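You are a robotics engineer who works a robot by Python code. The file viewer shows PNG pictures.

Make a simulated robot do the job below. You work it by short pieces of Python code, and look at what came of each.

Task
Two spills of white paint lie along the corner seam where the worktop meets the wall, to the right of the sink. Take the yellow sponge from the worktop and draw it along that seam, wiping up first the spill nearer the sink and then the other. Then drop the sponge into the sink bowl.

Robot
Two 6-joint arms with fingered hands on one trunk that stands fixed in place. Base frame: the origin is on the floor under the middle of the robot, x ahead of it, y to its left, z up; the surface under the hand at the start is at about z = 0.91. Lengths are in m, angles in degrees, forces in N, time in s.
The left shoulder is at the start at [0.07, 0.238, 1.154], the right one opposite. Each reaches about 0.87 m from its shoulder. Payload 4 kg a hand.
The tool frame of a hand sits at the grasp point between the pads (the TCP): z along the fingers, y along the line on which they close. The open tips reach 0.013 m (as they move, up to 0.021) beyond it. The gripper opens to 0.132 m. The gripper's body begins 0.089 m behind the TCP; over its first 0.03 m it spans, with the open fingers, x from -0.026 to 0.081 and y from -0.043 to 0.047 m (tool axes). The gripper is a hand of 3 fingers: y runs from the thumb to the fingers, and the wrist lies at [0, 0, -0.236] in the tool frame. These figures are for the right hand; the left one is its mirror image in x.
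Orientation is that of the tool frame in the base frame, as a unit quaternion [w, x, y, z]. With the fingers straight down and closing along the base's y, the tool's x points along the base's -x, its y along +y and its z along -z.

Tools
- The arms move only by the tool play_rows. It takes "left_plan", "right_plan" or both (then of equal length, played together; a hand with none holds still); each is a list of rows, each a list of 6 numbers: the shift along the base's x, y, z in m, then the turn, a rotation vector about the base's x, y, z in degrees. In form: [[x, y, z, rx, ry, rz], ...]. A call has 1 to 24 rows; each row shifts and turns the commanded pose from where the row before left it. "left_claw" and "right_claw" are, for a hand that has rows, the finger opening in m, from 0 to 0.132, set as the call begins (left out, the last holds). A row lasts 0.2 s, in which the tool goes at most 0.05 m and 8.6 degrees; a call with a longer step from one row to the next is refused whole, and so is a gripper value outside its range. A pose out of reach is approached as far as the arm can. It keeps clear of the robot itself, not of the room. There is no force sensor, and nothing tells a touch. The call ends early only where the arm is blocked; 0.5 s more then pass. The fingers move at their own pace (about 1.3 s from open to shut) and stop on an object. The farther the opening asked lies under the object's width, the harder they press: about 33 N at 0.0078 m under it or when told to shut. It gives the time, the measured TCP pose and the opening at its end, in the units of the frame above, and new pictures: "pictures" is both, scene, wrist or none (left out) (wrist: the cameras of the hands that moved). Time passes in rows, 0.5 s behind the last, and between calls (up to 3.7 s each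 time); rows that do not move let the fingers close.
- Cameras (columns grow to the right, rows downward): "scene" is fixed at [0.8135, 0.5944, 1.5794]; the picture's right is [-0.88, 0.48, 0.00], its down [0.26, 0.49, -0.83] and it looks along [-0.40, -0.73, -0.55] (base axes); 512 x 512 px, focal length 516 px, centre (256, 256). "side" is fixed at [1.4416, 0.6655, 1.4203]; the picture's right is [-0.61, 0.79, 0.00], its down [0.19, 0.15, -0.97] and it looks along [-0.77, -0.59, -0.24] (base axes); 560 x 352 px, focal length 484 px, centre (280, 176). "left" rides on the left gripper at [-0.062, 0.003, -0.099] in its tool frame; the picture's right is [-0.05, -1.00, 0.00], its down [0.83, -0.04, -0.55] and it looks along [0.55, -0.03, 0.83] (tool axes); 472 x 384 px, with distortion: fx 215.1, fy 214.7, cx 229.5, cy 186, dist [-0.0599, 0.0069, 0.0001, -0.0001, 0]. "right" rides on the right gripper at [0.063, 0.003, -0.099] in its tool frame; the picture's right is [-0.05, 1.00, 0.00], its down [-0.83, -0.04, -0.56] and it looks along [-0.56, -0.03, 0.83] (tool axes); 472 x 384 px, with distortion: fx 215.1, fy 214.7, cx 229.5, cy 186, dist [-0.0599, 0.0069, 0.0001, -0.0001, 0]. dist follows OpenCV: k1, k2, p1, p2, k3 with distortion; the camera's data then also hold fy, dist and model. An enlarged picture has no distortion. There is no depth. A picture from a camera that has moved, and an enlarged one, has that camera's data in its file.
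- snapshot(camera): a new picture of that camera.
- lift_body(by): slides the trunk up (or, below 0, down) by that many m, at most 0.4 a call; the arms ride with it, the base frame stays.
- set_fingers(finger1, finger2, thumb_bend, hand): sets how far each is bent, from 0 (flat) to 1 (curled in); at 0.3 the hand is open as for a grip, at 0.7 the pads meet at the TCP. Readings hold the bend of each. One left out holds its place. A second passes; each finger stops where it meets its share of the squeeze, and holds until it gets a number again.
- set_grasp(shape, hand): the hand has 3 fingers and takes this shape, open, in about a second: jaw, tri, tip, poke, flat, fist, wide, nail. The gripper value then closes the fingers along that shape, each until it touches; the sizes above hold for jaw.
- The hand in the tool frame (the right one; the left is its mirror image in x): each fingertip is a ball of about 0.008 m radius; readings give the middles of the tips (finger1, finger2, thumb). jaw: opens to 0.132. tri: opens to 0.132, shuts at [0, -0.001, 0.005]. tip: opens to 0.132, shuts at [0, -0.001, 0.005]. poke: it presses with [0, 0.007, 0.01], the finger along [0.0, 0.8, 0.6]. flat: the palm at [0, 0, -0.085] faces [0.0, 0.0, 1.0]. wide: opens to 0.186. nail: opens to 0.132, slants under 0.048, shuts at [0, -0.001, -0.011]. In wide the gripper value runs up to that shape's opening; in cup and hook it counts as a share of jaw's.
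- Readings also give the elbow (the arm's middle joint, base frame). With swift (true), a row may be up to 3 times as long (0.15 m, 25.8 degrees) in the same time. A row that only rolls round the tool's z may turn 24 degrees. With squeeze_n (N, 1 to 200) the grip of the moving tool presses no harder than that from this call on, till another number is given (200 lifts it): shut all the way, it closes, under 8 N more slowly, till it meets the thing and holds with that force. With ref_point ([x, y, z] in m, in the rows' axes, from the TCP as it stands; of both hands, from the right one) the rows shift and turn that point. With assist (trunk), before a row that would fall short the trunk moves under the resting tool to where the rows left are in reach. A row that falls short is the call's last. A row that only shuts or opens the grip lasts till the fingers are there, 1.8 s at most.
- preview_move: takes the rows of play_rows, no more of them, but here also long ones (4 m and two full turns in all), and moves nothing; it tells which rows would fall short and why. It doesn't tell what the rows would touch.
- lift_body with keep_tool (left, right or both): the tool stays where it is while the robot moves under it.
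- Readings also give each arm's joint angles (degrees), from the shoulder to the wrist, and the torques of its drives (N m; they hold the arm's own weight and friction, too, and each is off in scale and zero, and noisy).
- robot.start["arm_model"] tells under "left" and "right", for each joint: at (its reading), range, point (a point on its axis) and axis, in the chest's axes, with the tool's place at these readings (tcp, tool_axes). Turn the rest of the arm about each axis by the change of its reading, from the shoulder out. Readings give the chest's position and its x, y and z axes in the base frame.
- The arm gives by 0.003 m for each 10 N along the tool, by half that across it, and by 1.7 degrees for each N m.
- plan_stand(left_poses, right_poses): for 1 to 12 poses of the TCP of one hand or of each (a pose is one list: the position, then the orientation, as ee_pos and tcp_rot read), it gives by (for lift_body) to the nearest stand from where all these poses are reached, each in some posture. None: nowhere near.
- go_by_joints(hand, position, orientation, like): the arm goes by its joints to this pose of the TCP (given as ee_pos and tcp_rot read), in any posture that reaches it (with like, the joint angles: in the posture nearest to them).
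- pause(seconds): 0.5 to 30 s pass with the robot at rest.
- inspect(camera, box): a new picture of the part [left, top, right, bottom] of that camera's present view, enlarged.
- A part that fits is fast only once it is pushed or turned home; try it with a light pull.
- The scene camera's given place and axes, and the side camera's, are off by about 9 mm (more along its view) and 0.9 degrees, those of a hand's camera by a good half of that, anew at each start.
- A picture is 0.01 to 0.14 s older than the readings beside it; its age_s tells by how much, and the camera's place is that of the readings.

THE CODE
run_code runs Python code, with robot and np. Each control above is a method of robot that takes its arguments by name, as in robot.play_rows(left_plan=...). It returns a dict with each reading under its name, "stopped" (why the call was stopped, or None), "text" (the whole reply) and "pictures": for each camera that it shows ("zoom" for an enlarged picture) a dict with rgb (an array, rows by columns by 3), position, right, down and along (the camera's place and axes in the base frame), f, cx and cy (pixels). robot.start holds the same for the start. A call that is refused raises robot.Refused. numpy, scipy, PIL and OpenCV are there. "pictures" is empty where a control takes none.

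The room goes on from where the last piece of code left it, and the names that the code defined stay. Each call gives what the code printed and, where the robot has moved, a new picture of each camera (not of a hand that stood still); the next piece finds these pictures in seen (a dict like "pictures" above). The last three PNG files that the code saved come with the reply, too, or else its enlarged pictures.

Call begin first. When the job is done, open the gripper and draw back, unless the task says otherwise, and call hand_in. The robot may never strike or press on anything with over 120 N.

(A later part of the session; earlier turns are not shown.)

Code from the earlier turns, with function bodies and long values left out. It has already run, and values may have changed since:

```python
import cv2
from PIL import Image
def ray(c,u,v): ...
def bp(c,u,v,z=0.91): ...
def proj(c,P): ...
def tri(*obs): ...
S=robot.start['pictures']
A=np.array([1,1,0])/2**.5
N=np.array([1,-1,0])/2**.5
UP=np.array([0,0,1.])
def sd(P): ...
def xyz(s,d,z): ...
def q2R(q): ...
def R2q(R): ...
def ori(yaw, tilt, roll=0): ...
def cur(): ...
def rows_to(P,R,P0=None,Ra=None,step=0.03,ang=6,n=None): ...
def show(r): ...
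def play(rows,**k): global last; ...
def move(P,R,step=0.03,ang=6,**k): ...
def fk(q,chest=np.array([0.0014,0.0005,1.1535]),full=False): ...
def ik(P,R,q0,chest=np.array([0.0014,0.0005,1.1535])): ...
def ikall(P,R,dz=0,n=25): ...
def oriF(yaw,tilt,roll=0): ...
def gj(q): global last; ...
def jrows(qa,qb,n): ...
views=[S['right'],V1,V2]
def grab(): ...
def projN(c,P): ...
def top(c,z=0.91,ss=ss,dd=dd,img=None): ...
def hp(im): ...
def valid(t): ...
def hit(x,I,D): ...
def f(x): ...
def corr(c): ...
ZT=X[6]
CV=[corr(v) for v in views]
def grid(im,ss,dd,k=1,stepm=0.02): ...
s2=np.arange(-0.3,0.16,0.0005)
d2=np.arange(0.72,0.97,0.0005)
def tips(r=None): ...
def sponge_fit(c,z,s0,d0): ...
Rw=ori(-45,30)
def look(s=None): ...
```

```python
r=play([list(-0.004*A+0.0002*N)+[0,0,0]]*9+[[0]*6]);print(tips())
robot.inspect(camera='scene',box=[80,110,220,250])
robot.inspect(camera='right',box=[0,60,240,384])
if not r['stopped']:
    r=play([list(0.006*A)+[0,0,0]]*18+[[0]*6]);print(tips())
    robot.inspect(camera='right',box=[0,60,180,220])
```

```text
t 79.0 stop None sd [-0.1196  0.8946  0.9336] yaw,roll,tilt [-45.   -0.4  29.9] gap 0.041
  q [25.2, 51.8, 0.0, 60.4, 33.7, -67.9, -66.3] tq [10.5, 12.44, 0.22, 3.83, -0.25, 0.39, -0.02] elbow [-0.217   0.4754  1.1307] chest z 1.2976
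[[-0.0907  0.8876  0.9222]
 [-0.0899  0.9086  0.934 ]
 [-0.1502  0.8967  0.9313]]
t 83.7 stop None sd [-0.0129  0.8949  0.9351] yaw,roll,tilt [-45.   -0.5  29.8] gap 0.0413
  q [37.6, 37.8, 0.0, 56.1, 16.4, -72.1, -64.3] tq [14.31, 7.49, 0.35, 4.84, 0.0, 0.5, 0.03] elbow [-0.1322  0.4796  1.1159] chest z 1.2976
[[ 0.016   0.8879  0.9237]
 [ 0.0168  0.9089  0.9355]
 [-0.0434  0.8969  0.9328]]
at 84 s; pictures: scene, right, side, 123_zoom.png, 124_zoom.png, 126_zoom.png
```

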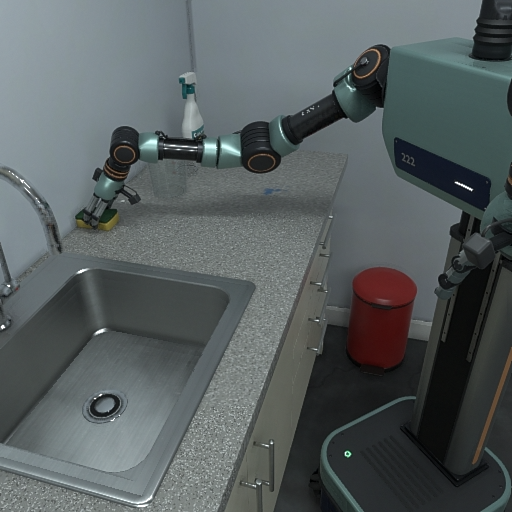

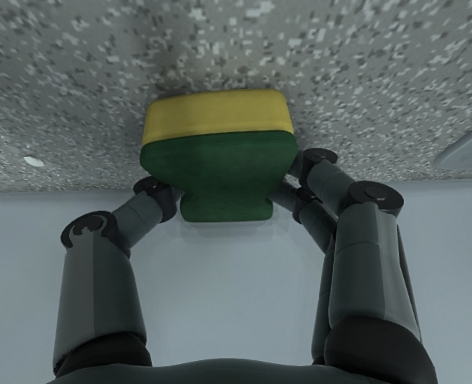

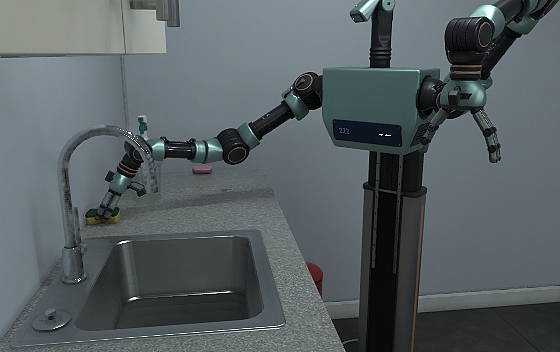

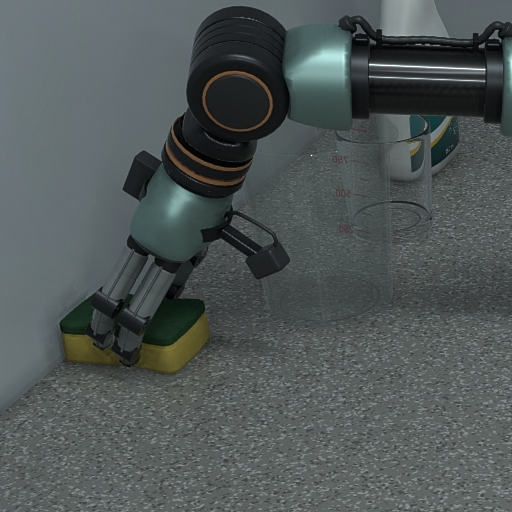

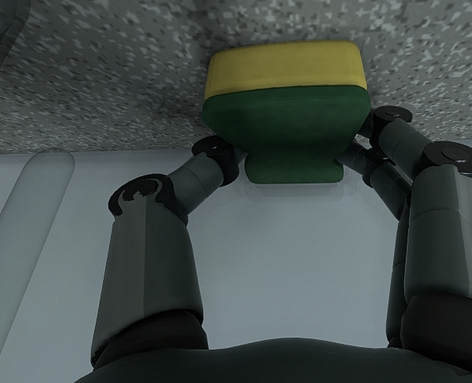

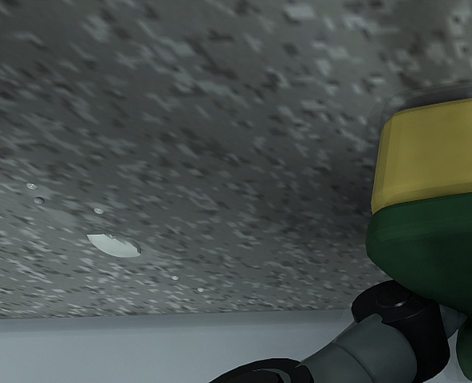

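```python
H1=corr(seen['right'])
zz=robot.inspect(camera='right',box=[0,60,180,220])['pictures']['zoom']
print(zz['along'],seen['right']['along'],zz['f'],zz['cx'],zz['cy'])
cz=corr(zz)
for p in [(88,237),(113,246),(140,255),(31,186),(39,201),(99,211),(175,278),(200,290)]: print(p,sd(bp(cz,*p,z=ZT)))
# jug handle and rim from earlier views
for i in (0,2,3): 
    Image.fromarray(cv2.resize(views[i]['rgb'][60:300,0:240],None,fx=3,fy=3,interpolation=cv2.INTER_CUBIC)).save(f'v{i}.png')
```

```text
[ 0.6089 -0.6557 -0.4465] [ 0.6089 -0.6557 -0.4465] 472.2 565.5 302.5
(88, 237) [-0.1545  0.8924  0.9132]
(113, 246) [-0.1516  0.8973  0.9132]
(140, 255) [-0.1479  0.9027  0.9132]
(31, 186) [-0.1477  0.8705  0.9132]
(39, 201) [-0.1517  0.8761  0.9132]
(99, 211) [-0.1404  0.881   0.9132]
(175, 278) [-0.1485  0.9172  0.9132]
(200, 290) [-0.1465  0.926   0.9132]
at 84 s; pictures: v0.png, v2.png, v3.png
```

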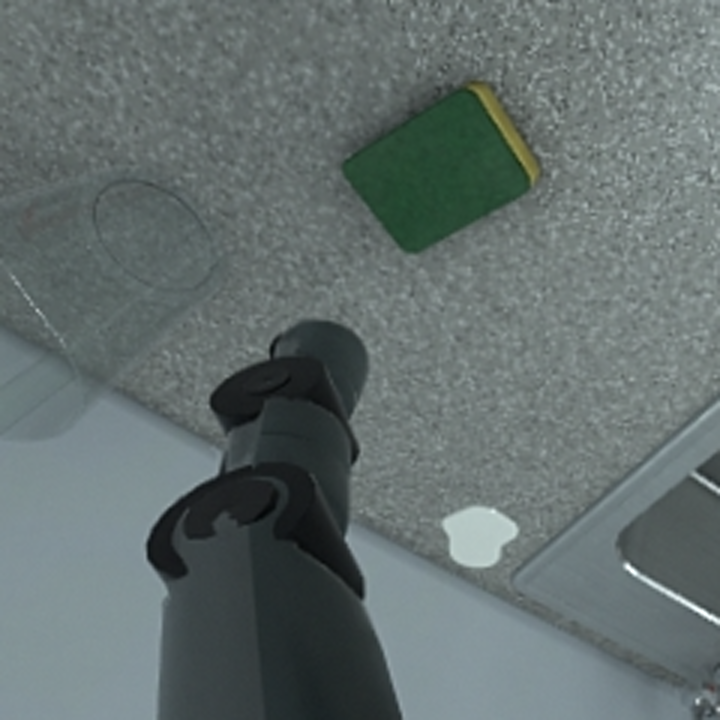

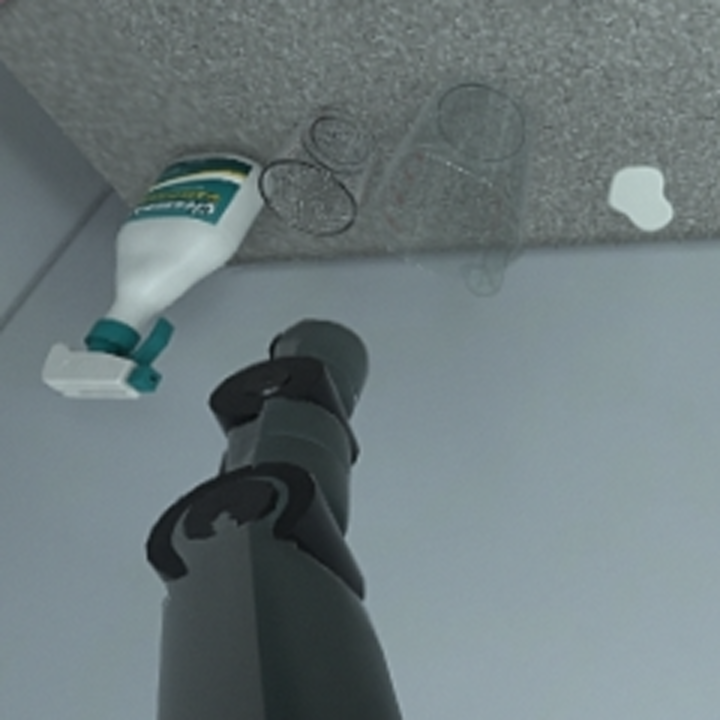

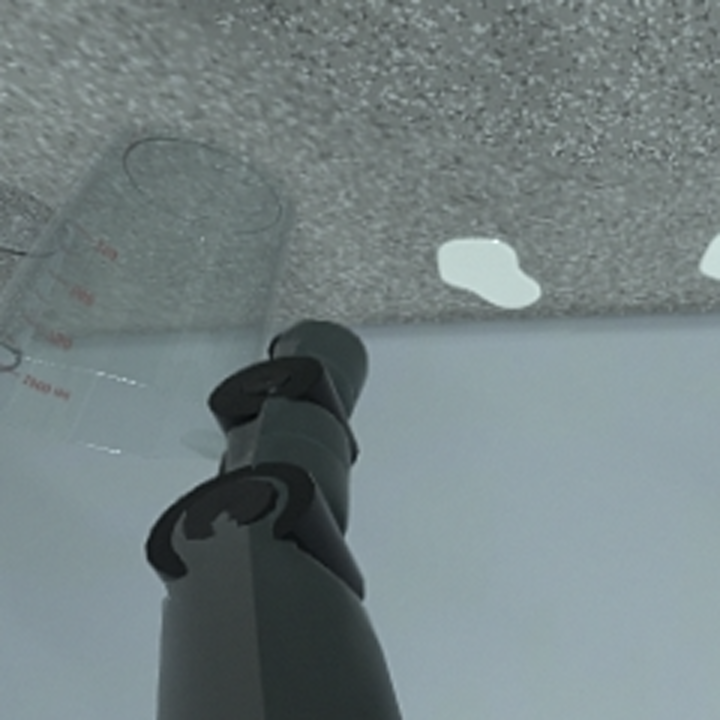

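```python
print('handle',[sd(bp(CV[2],161.3,155,z)) for z in (1.03,1.04)],'rim near',sd(bp(CV[2],169,137,1.056)))
Ry=ori(-65,30)
P,R=cur()
Pa=xyz(-0.02,0.88,0.952);Pb=xyz(-0.08,0.882,0.952);Pc=xyz(-0.136,0.884,0.95)
rows=rows_to(Pa,Rw,step=0.008)+rows_to(Pb,Ry,Pa,Rw,step=0.01,ang=3)
print(robot.preview_move(right_plan=rows+rows_to(Pc,Ry,Pb,Ry))['text'])
r=play(rows+[[0]*6])
if not r['stopped']:
    r=play(rows_to(Pc,Ry,step=0.007)+[[0]*6]);print(tips())
robot.inspect(camera='scene',box=[80,110,220,250])
robot.inspect(camera='right',box=[0,60,300,384])
```

```text
handle [array([-0.2447,  0.8852,  1.03  ]), array([-0.2399,  0.8753,  1.04  ])] rim near [-0.1955  0.8     1.056 ]
every row is in reach
right fingertips at the last pose, as now bent (base frame): [[0.553, -0.702, 0.937], [0.562, -0.72, 0.949], [0.502, -0.735, 0.944]]
t 86.4 stop None sd [-0.0773  0.8813  0.9499] yaw,roll,tilt [-64.9   0.2  29.8] gap 0.0413
  q [33.0, 42.8, 0.0, 62.5, 14.3, -80.4, -44.0] tq [13.92, 10.01, 0.26, 4.79, -0.36, 0.36, -0.08] elbow [-0.1636  0.4807  1.1164] chest z 1.2976
t 88.8 stop None sd [-0.1382  0.8832  0.9511] yaw,roll,tilt [-65.4  -0.3  30. ] gap 0.0413
  q [26.8, 50.6, 0.0, 63.6, 22.9, -77.4, -44.3] tq [12.37, 11.66, 0.45, 4.59, -0.4, 0.41, 0.0] elbow [-0.2097  0.4739  1.1268] chest z 1.2976
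[[-0.1087  0.8867  0.9397]
 [-0.1153  0.9067  0.9516]
 [-0.1675  0.8745  0.9488]]
at 89 s; pictures: scene, right, side, 132_zoom.png, 133_zoom.png
```

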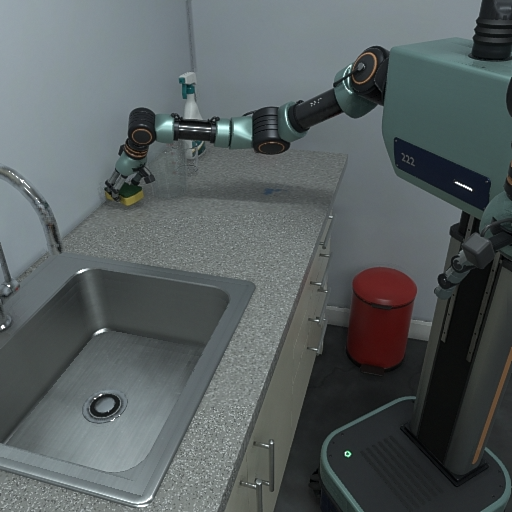

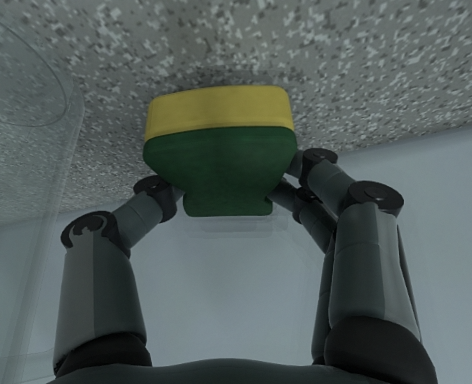

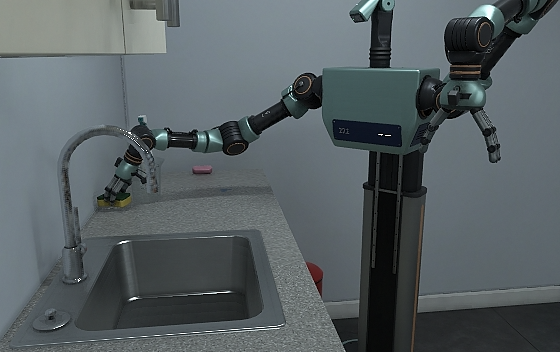

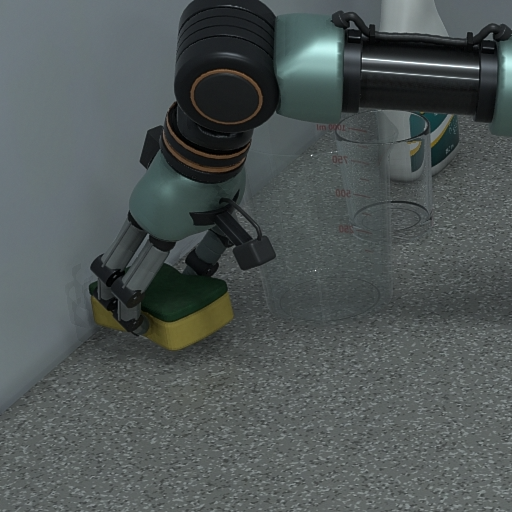

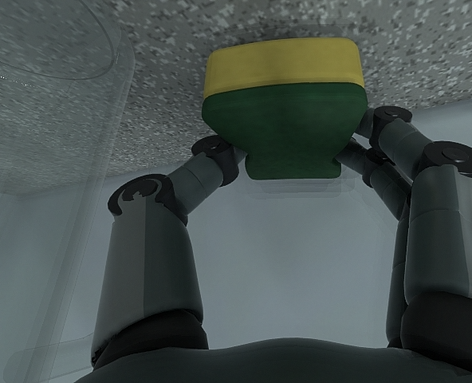

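```python
Pd=xyz(-0.143,0.885,0.9335)
r=play(rows_to(xyz(-0.143,0.885,0.94),Ry,step=0.004)+[[0]*6])
r=play(rows_to(Pd,Ry,step=0.002)+[[0]*6]*4);print(tips())
Pe=xyz(-0.095,0.886,0.9335);Pf=xyz(-0.05,0.893,0.9335);Ph=xyz(-0.01,0.894,0.9335)
rows=rows_to(Pe,Ry,step=0.004)+rows_to(Pf,Rw,Pe,Ry,step=0.005,ang=2)+rows_to(Ph,Rw,Pf,Rw,step=0.006)
r=play(rows+[[0]*6])
robot.inspect(camera='right',box=[0,60,180,220])
robot.inspect(camera='scene',box=[95,175,155,235])
```

```text
t 90.1 stop None sd [-0.1426  0.8863  0.9381] yaw,roll,tilt [-65.1   0.3  29.9] gap 0.0413
  q [26.1, 50.6, 0.0, 61.9, 23.7, -74.8, -44.9] tq [11.54, 12.42, 0.38, 4.73, -0.32, 0.43, 0.03] elbow [-0.2113  0.4764  1.1276] chest z 1.2976
t 91.7 stop None sd [-0.1422  0.8847  0.9338] yaw,roll,tilt [-65.    0.2  29.8] gap 0.0413
  q [25.5, 50.5, 0.0, 61.8, 23.7, -74.2, -44.7] tq [10.95, 11.26, 0.24, 4.02, -0.24, 0.27, -0.01] elbow [-0.2089  0.4731  1.125 ] chest z 1.2976
[[-0.1125  0.888   0.9227]
 [-0.1191  0.9079  0.9345]
 [-0.1715  0.8761  0.9312]]
t 97.1 stop None sd [-0.045   0.8939  0.9342] yaw,roll,tilt [-44.7  -0.1  30.3] gap 0.0413
  q [32.7, 42.5, 0.0, 59.6, 22.3, -71.1, -64.4] tq [12.83, 9.16, 0.35, 5.28, -0.08, 0.46, 0.05] elbow [-0.1612  0.481   1.1148] chest z 1.2976
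t 98.7 stop None sd [-0.0113  0.8943  0.9352] yaw,roll,tilt [-44.7  -0.2  30.3] gap 0.0413
  q [36.7, 38.1, 0.0, 57.3, 17.1, -71.8, -64.0] tq [13.65, 8.14, 0.29, 5.54, -0.07, 0.45, 0.06] elbow [-0.136   0.4815  1.1137] chest z 1.2968
at 99 s; pictures: scene, right, side, 139_zoom.png, 140_zoom.png
```

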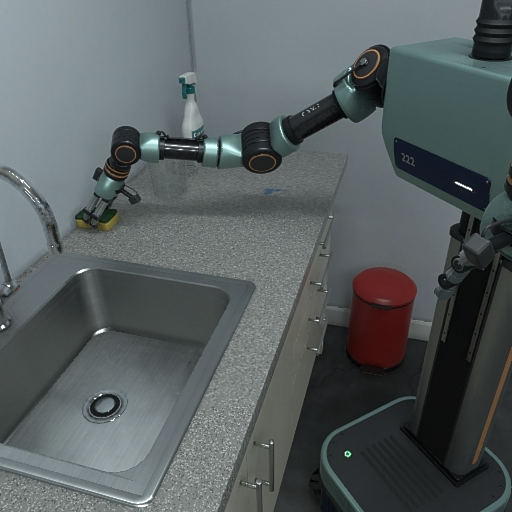

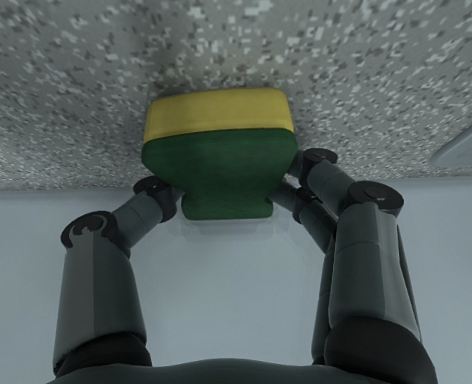

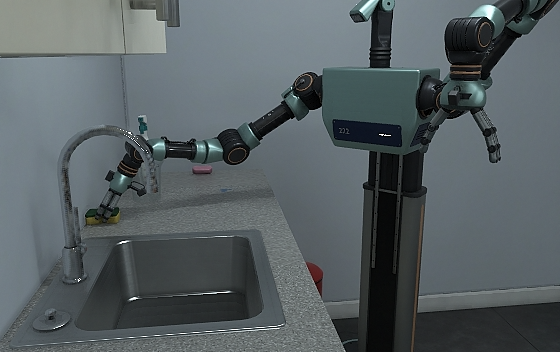

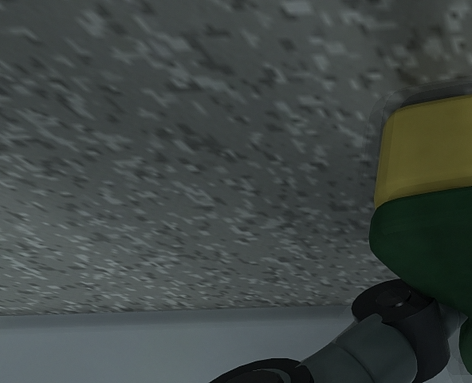

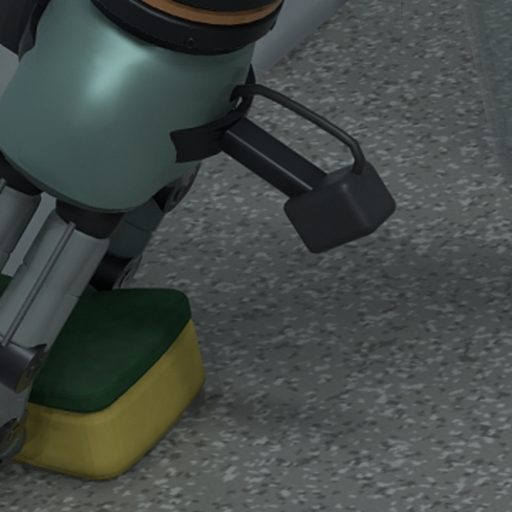

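```python
Pa=xyz(-0.011,0.885,0.955);Pb=xyz(0.06,0.76,0.99)
r=play(rows_to(Pa,Rw,step=0.006)+rows_to(Pb,Rw,Pa,Rw,step=0.015)+[[0]*6])
robot.inspect(camera='right',box=[30,110,200,230])
robot.inspect(camera='scene',box=[55,185,140,270])
robot.inspect(camera='side',box=[72,196,146,243])
```

```text
t 102.1 stop None sd [0.0594 0.7603 0.9885] yaw,roll,tilt [-45.1   0.   30. ] gap 0.0413
  q [23.4, 33.5, 0.0, 96.4, 12.9, -97.3, -48.0] tq [13.29, 7.21, 0.3, 4.65, -0.24, 0.56, -0.05] elbow [-0.1485  0.437   1.0674] chest z 1.2968
at 102 s; pictures: scene, right, side, 143_zoom.png, 144_zoom.png, 145_zoom.png
```

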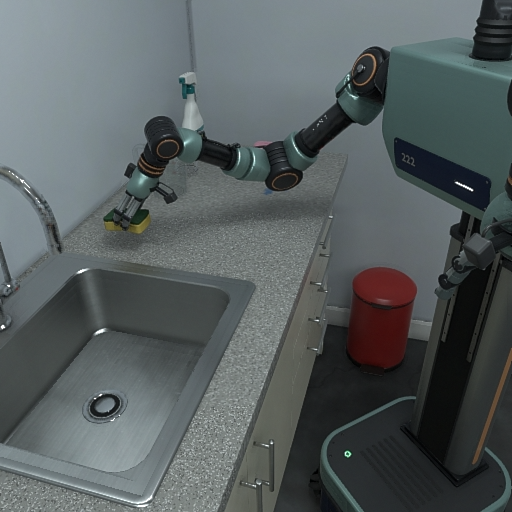

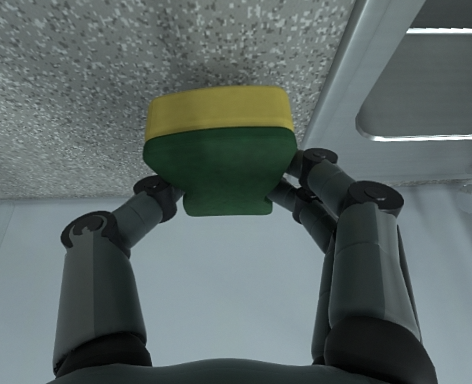

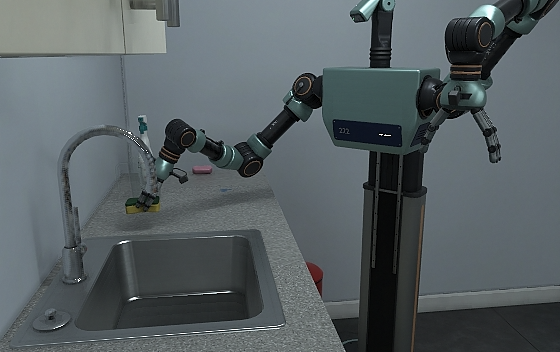

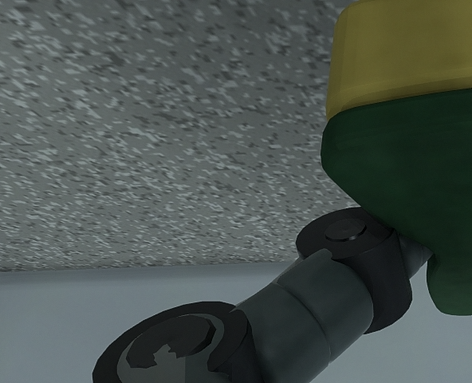

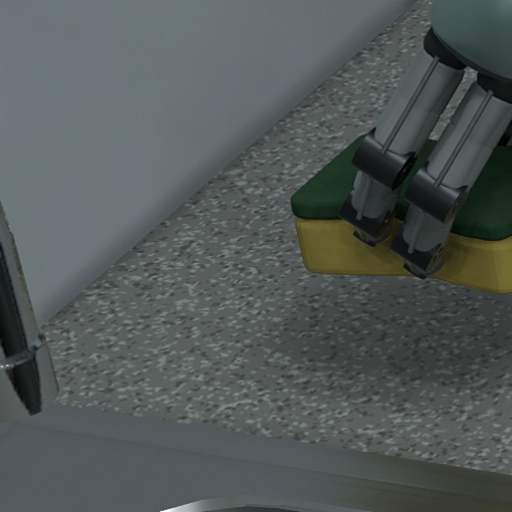

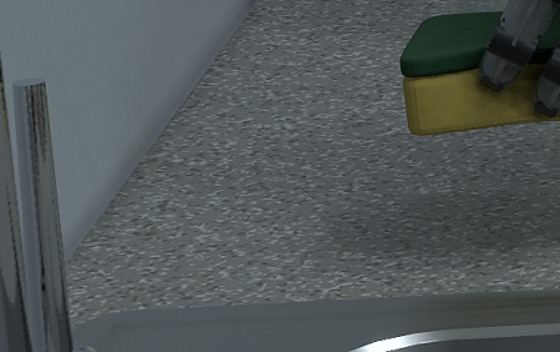

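```python
last=robot.lift_body(by=0.05,keep_tool='right');show(last)
ch=np.array(last['chest position']);q=last['right_joint angles']
Rs=ori(-45,22)
way=[(xyz(0.17,0.65,0.99),Rw),(xyz(0.29,0.62,0.98),Rs),(xyz(0.29,0.62,0.87),Rs)]
P,R=cur();allr=[]
for Pn,Rn in way:
    q,e=ik(Pn,Rn,q,ch);pts=fk(q,ch,True)[2];print(np.round(q),round(e,4),'elbow',sd(pts[3]),'wrist',sd(pts[5]))
    allr.append(rows_to(Pn,Rn,P,R,step=0.02,ang=3));P,R=Pn,Rn
t=robot.preview_move(right_plan=sum(allr,[]))['text'];print(t)
if t.startswith('every'):
    r=play(allr[0]+allr[1]+[[0]*6])
    robot.inspect(camera='scene',box=[55,175,150,270])
    robot.inspect(camera='side',box=[72,190,152,243])
```

```text
t 103.6 stop None sd [0.0585 0.7596 0.9885] yaw,roll,tilt [-45.    0.1  30. ] gap 0.0413
  q [19.6, 31.2, 0.0, 92.6, 10.6, -90.0, -47.6] tq [12.73, 7.52, 0.2, 5.61, -0.25, 0.4, -0.01] elbow [-0.1517  0.4189  1.1027] chest z 1.3474
[ 20.   3.   0. 101. -17. -98. -52.] 0.0 elbow [-0.0336  0.3308  1.0579] wrist [0.1699 0.5317 1.1946]
[ 35.  -9.   0.  77. -24. -97. -47.] 0.0 elbow [0.0645 0.3287 1.1063] wrist [0.2899 0.5313 1.199 ]
[ 32.  -8.   0.  62. -23. -80. -41.] 0.0 elbow [0.0496 0.3247 1.094 ] wrist [0.2899 0.5313 1.089 ]
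every row is in reach
right fingertips at the last pose, as now bent (base frame): [[0.659, -0.206, 0.861], [0.675, -0.222, 0.87], [0.624, -0.256, 0.867]]
t 107.8 stop None sd [0.2897 0.6213 0.9807] yaw,roll,tilt [-44.7   0.2  22. ] gap 0.0413
  q [35.0, -8.8, 0.0, 77.8, -23.7, -96.9, -47.3] tq [16.99, -1.8, 0.37, 5.64, -0.18, 0.47, -0.02] elbow [0.0612 0.3299 1.1044] chest z 1.349
at 108 s; pictures: scene, right, left, side, 150_zoom.png, 151_zoom.png
```

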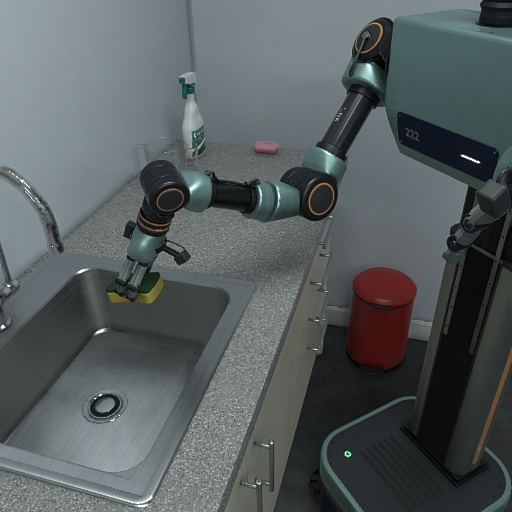

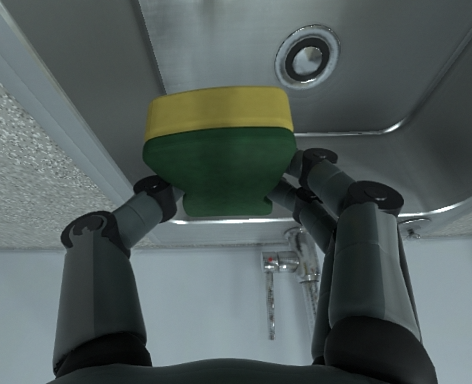

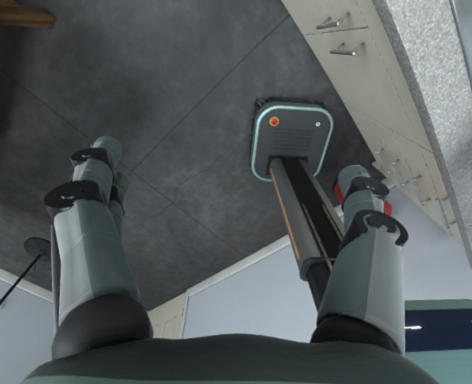

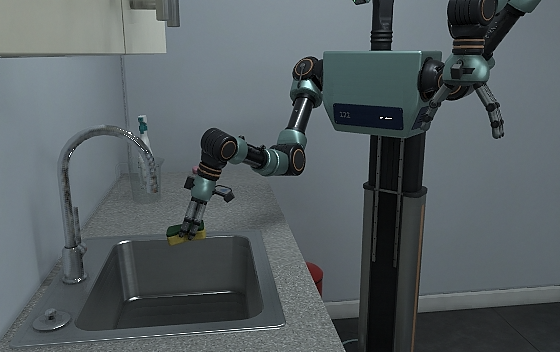

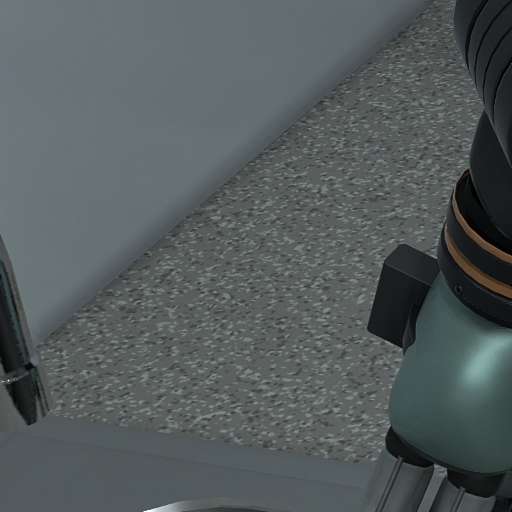

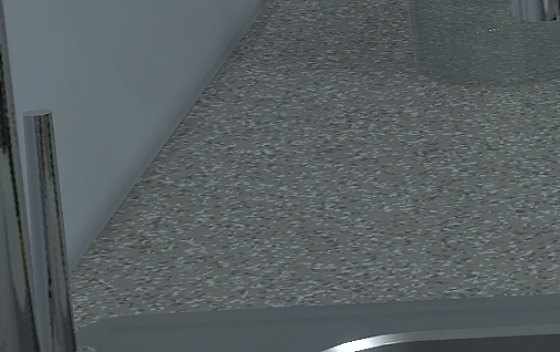

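```python
r=play(rows_to(xyz(0.295,0.625,0.86),Rs,step=0.015)+[[0]*6])
if not r['stopped']:
    r=play([[0]*6]*6,right_claw=0.10)
    last=robot.pause(seconds=1)
```

```text
t 110.1 stop None sd [0.295  0.6224 0.8599] yaw,roll,tilt [-45.3   0.   21.9] gap 0.0413
  q [33.3, -7.6, 0.0, 58.4, -23.2, -77.6, -39.1] tq [15.9, -2.5, 0.42, 6.6, -0.33, 0.43, -0.05] elbow [0.0552 0.3269 1.1007] chest z 1.349
t 112.3 stop None sd [0.2952 0.6222 0.86  ] yaw,roll,tilt [-45.3   0.   21.9] gap 0.0994
  q [33.3, -7.6, 0.0, 58.4, -23.2, -77.6, -39.1] tq [16.08, -1.82, 0.27, 5.95, -0.27, 0.37, -0.01] elbow [0.0539 0.3258 1.0988] chest z 1.349
at 113 s; pictures: scene, right, side
```

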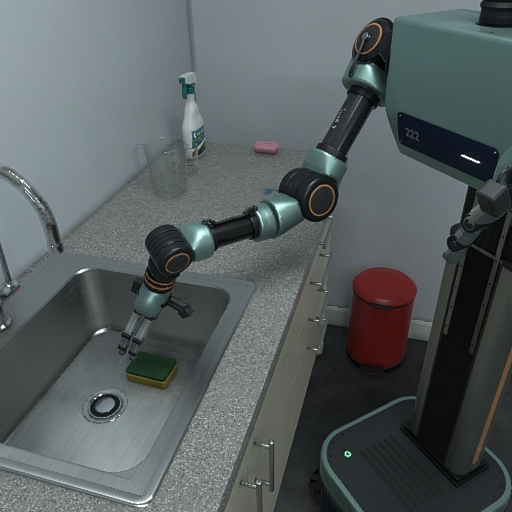

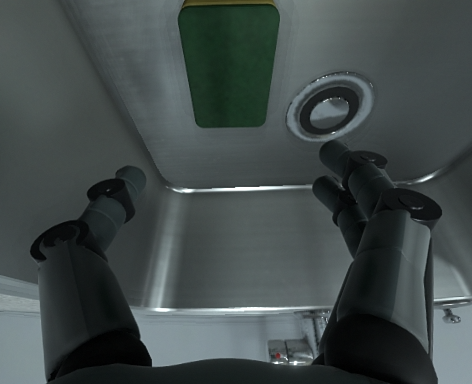

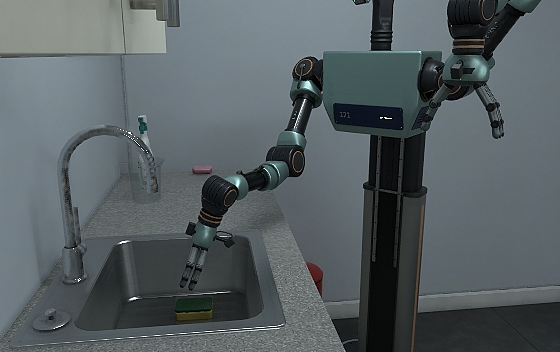

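```python
Pa=xyz(0.29,0.62,1.0);Pb=xyz(0.04,0.72,1.02);Rb=ori(-45,25)
rows=rows_to(Pa,Rs,step=0.02)+rows_to(Pb,Rb,Pa,Rs,step=0.025)
t=robot.preview_move(right_plan=rows)['text'];print(t)
if t.startswith('every'):
    r=play(rows_to(Pa,Rs,step=0.02))
    r=play(rows_to(Pb,Rb,step=0.025)+[[0]*6],right_claw=0.132)
    F1=corr(robot.snapshot(camera='right')['pictures']['right'])
    Image.fromarray(np.vstack([grid(top(c,ZT,s2,d2),s2,d2) for c in (CV[4],F1)])).save('cmp.png')
    zz=robot.inspect(camera='right',box=[100,120,340,230])['pictures']['zoom'];Image.fromarray(zz['rgb']).save('zz.png')
    last=robot.lift_body(by=0.14);show(last)
    sc=robot.snapshot(camera='scene')['pictures']['scene']
    Image.fromarray(cv2.resize(np.hstack([S['scene']['rgb'][60:290,40:300],sc['rgb'][60:290,40:300]]),None,fx=2.5,fy=2.5,interpolation=cv2.INTER_CUBIC)).save('sc.png')
```

```text
every row is in reach
right fingertips at the last pose, as now bent (base frame): [[0.574, -0.435, 1.01], [0.59, -0.45, 1.02], [0.498, -0.526, 1.017]]
t 115.4 stop None sd [0.2904 0.6236 0.9984] yaw,roll,tilt [-45.2  -0.5  22.3] gap 0.0994
  q [36.6, -9.2, 0.0, 78.2, -24.7, -99.3, -47.7] tq [17.32, -2.49, 0.42, 5.54, -0.33, 0.46, 0.03] elbow [0.0677 0.3301 1.1136] chest z 1.349
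t 118.8 stop None sd [0.0402 0.7191 1.0222] yaw,roll,tilt [-44.9   0.2  25. ] gap 0.1316
  q [16.7, 38.2, 0.0, 103.0, 21.4, -100.3, -42.7] tq [10.79, 7.52, 0.4, 4.71, -0.36, 0.34, 0.02] elbow [-0.1869  0.4328  1.1181] chest z 1.3477
t 121.1 stop None sd [0.0402 0.7203 1.1622] yaw,roll,tilt [-44.9   0.3  24.9] gap 0.1316
  q [16.9, 38.3, 0.0, 102.9, 21.5, -100.5, -42.7] tq [11.93, 8.2, 0.51, 4.73, -0.2, 0.34, 0.05] elbow [-0.1863  0.4258  1.2544] chest z 1.4856
at 121 s; pictures: scene, right, left, side, cmp.png, zz.png, sc.png
```

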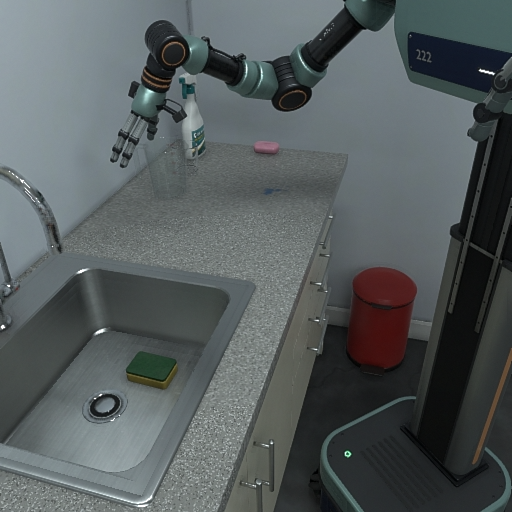

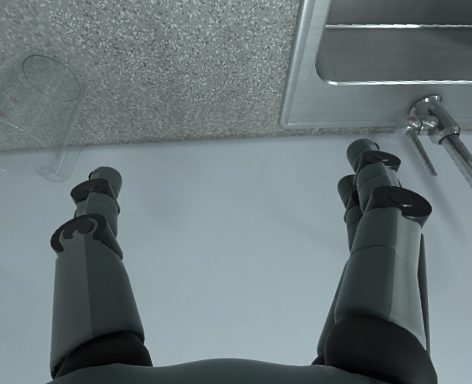

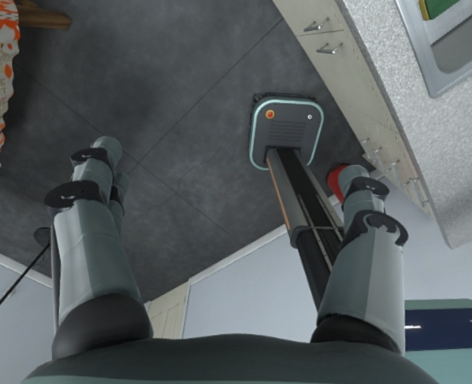

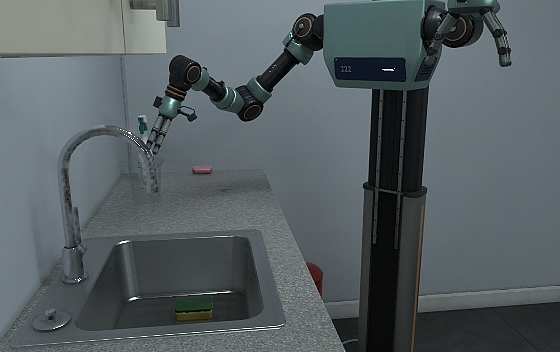

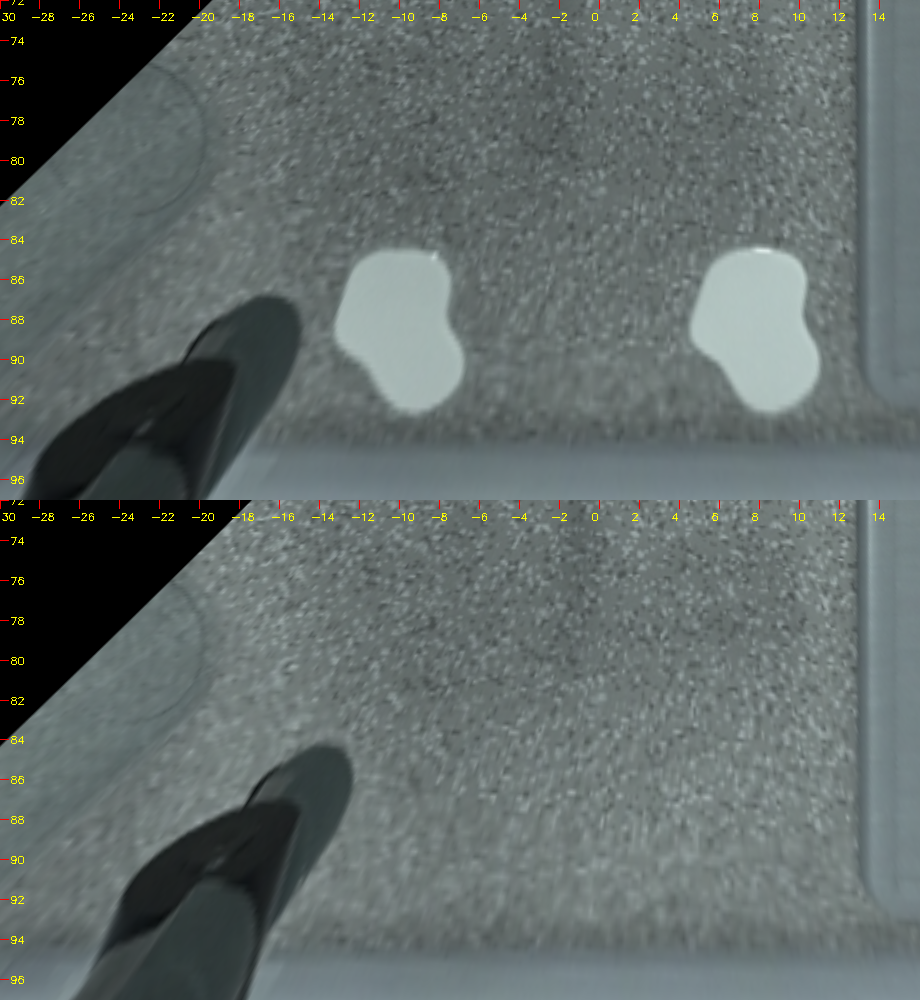

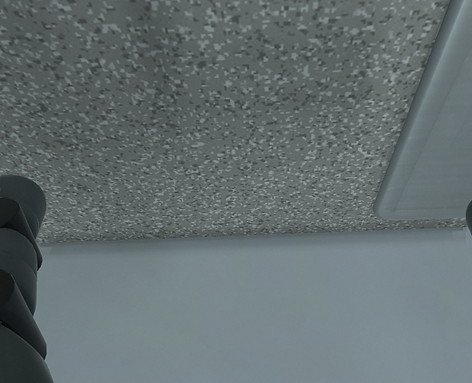

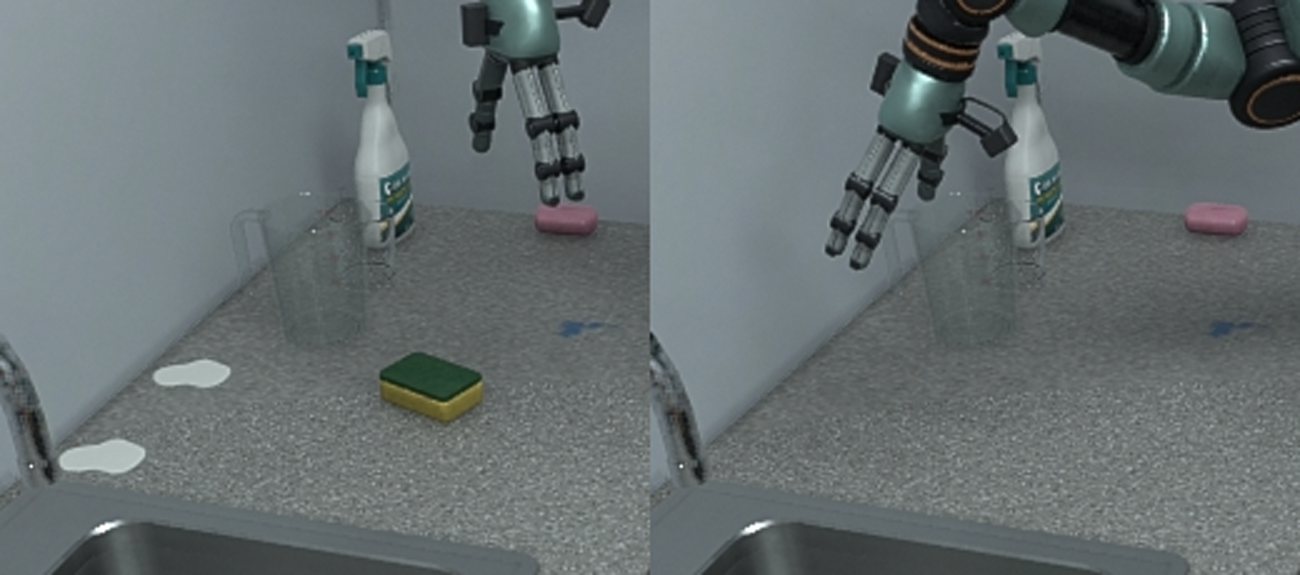

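```python
robot.inspect(camera='right',box=[70,80,180,165]);robot.inspect(camera='scene',box=[95,175,160,235])
```

```text
at 121 s; pictures: 165_zoom.png, 166_zoom.png
```

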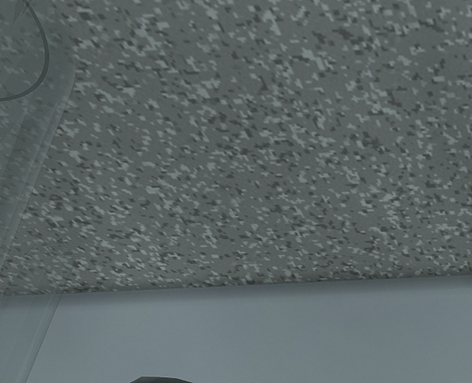

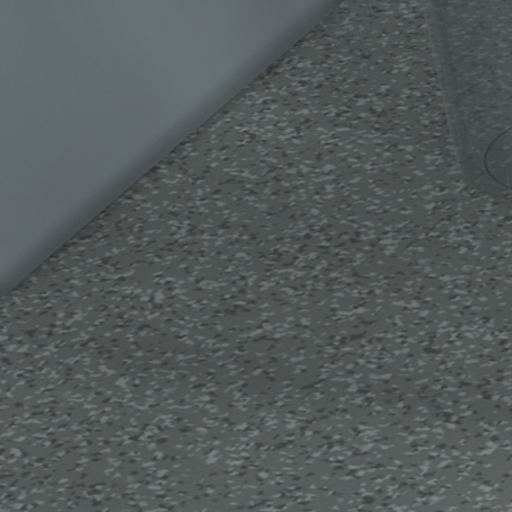

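Request:
hand_in()

```text
Handed in.
```

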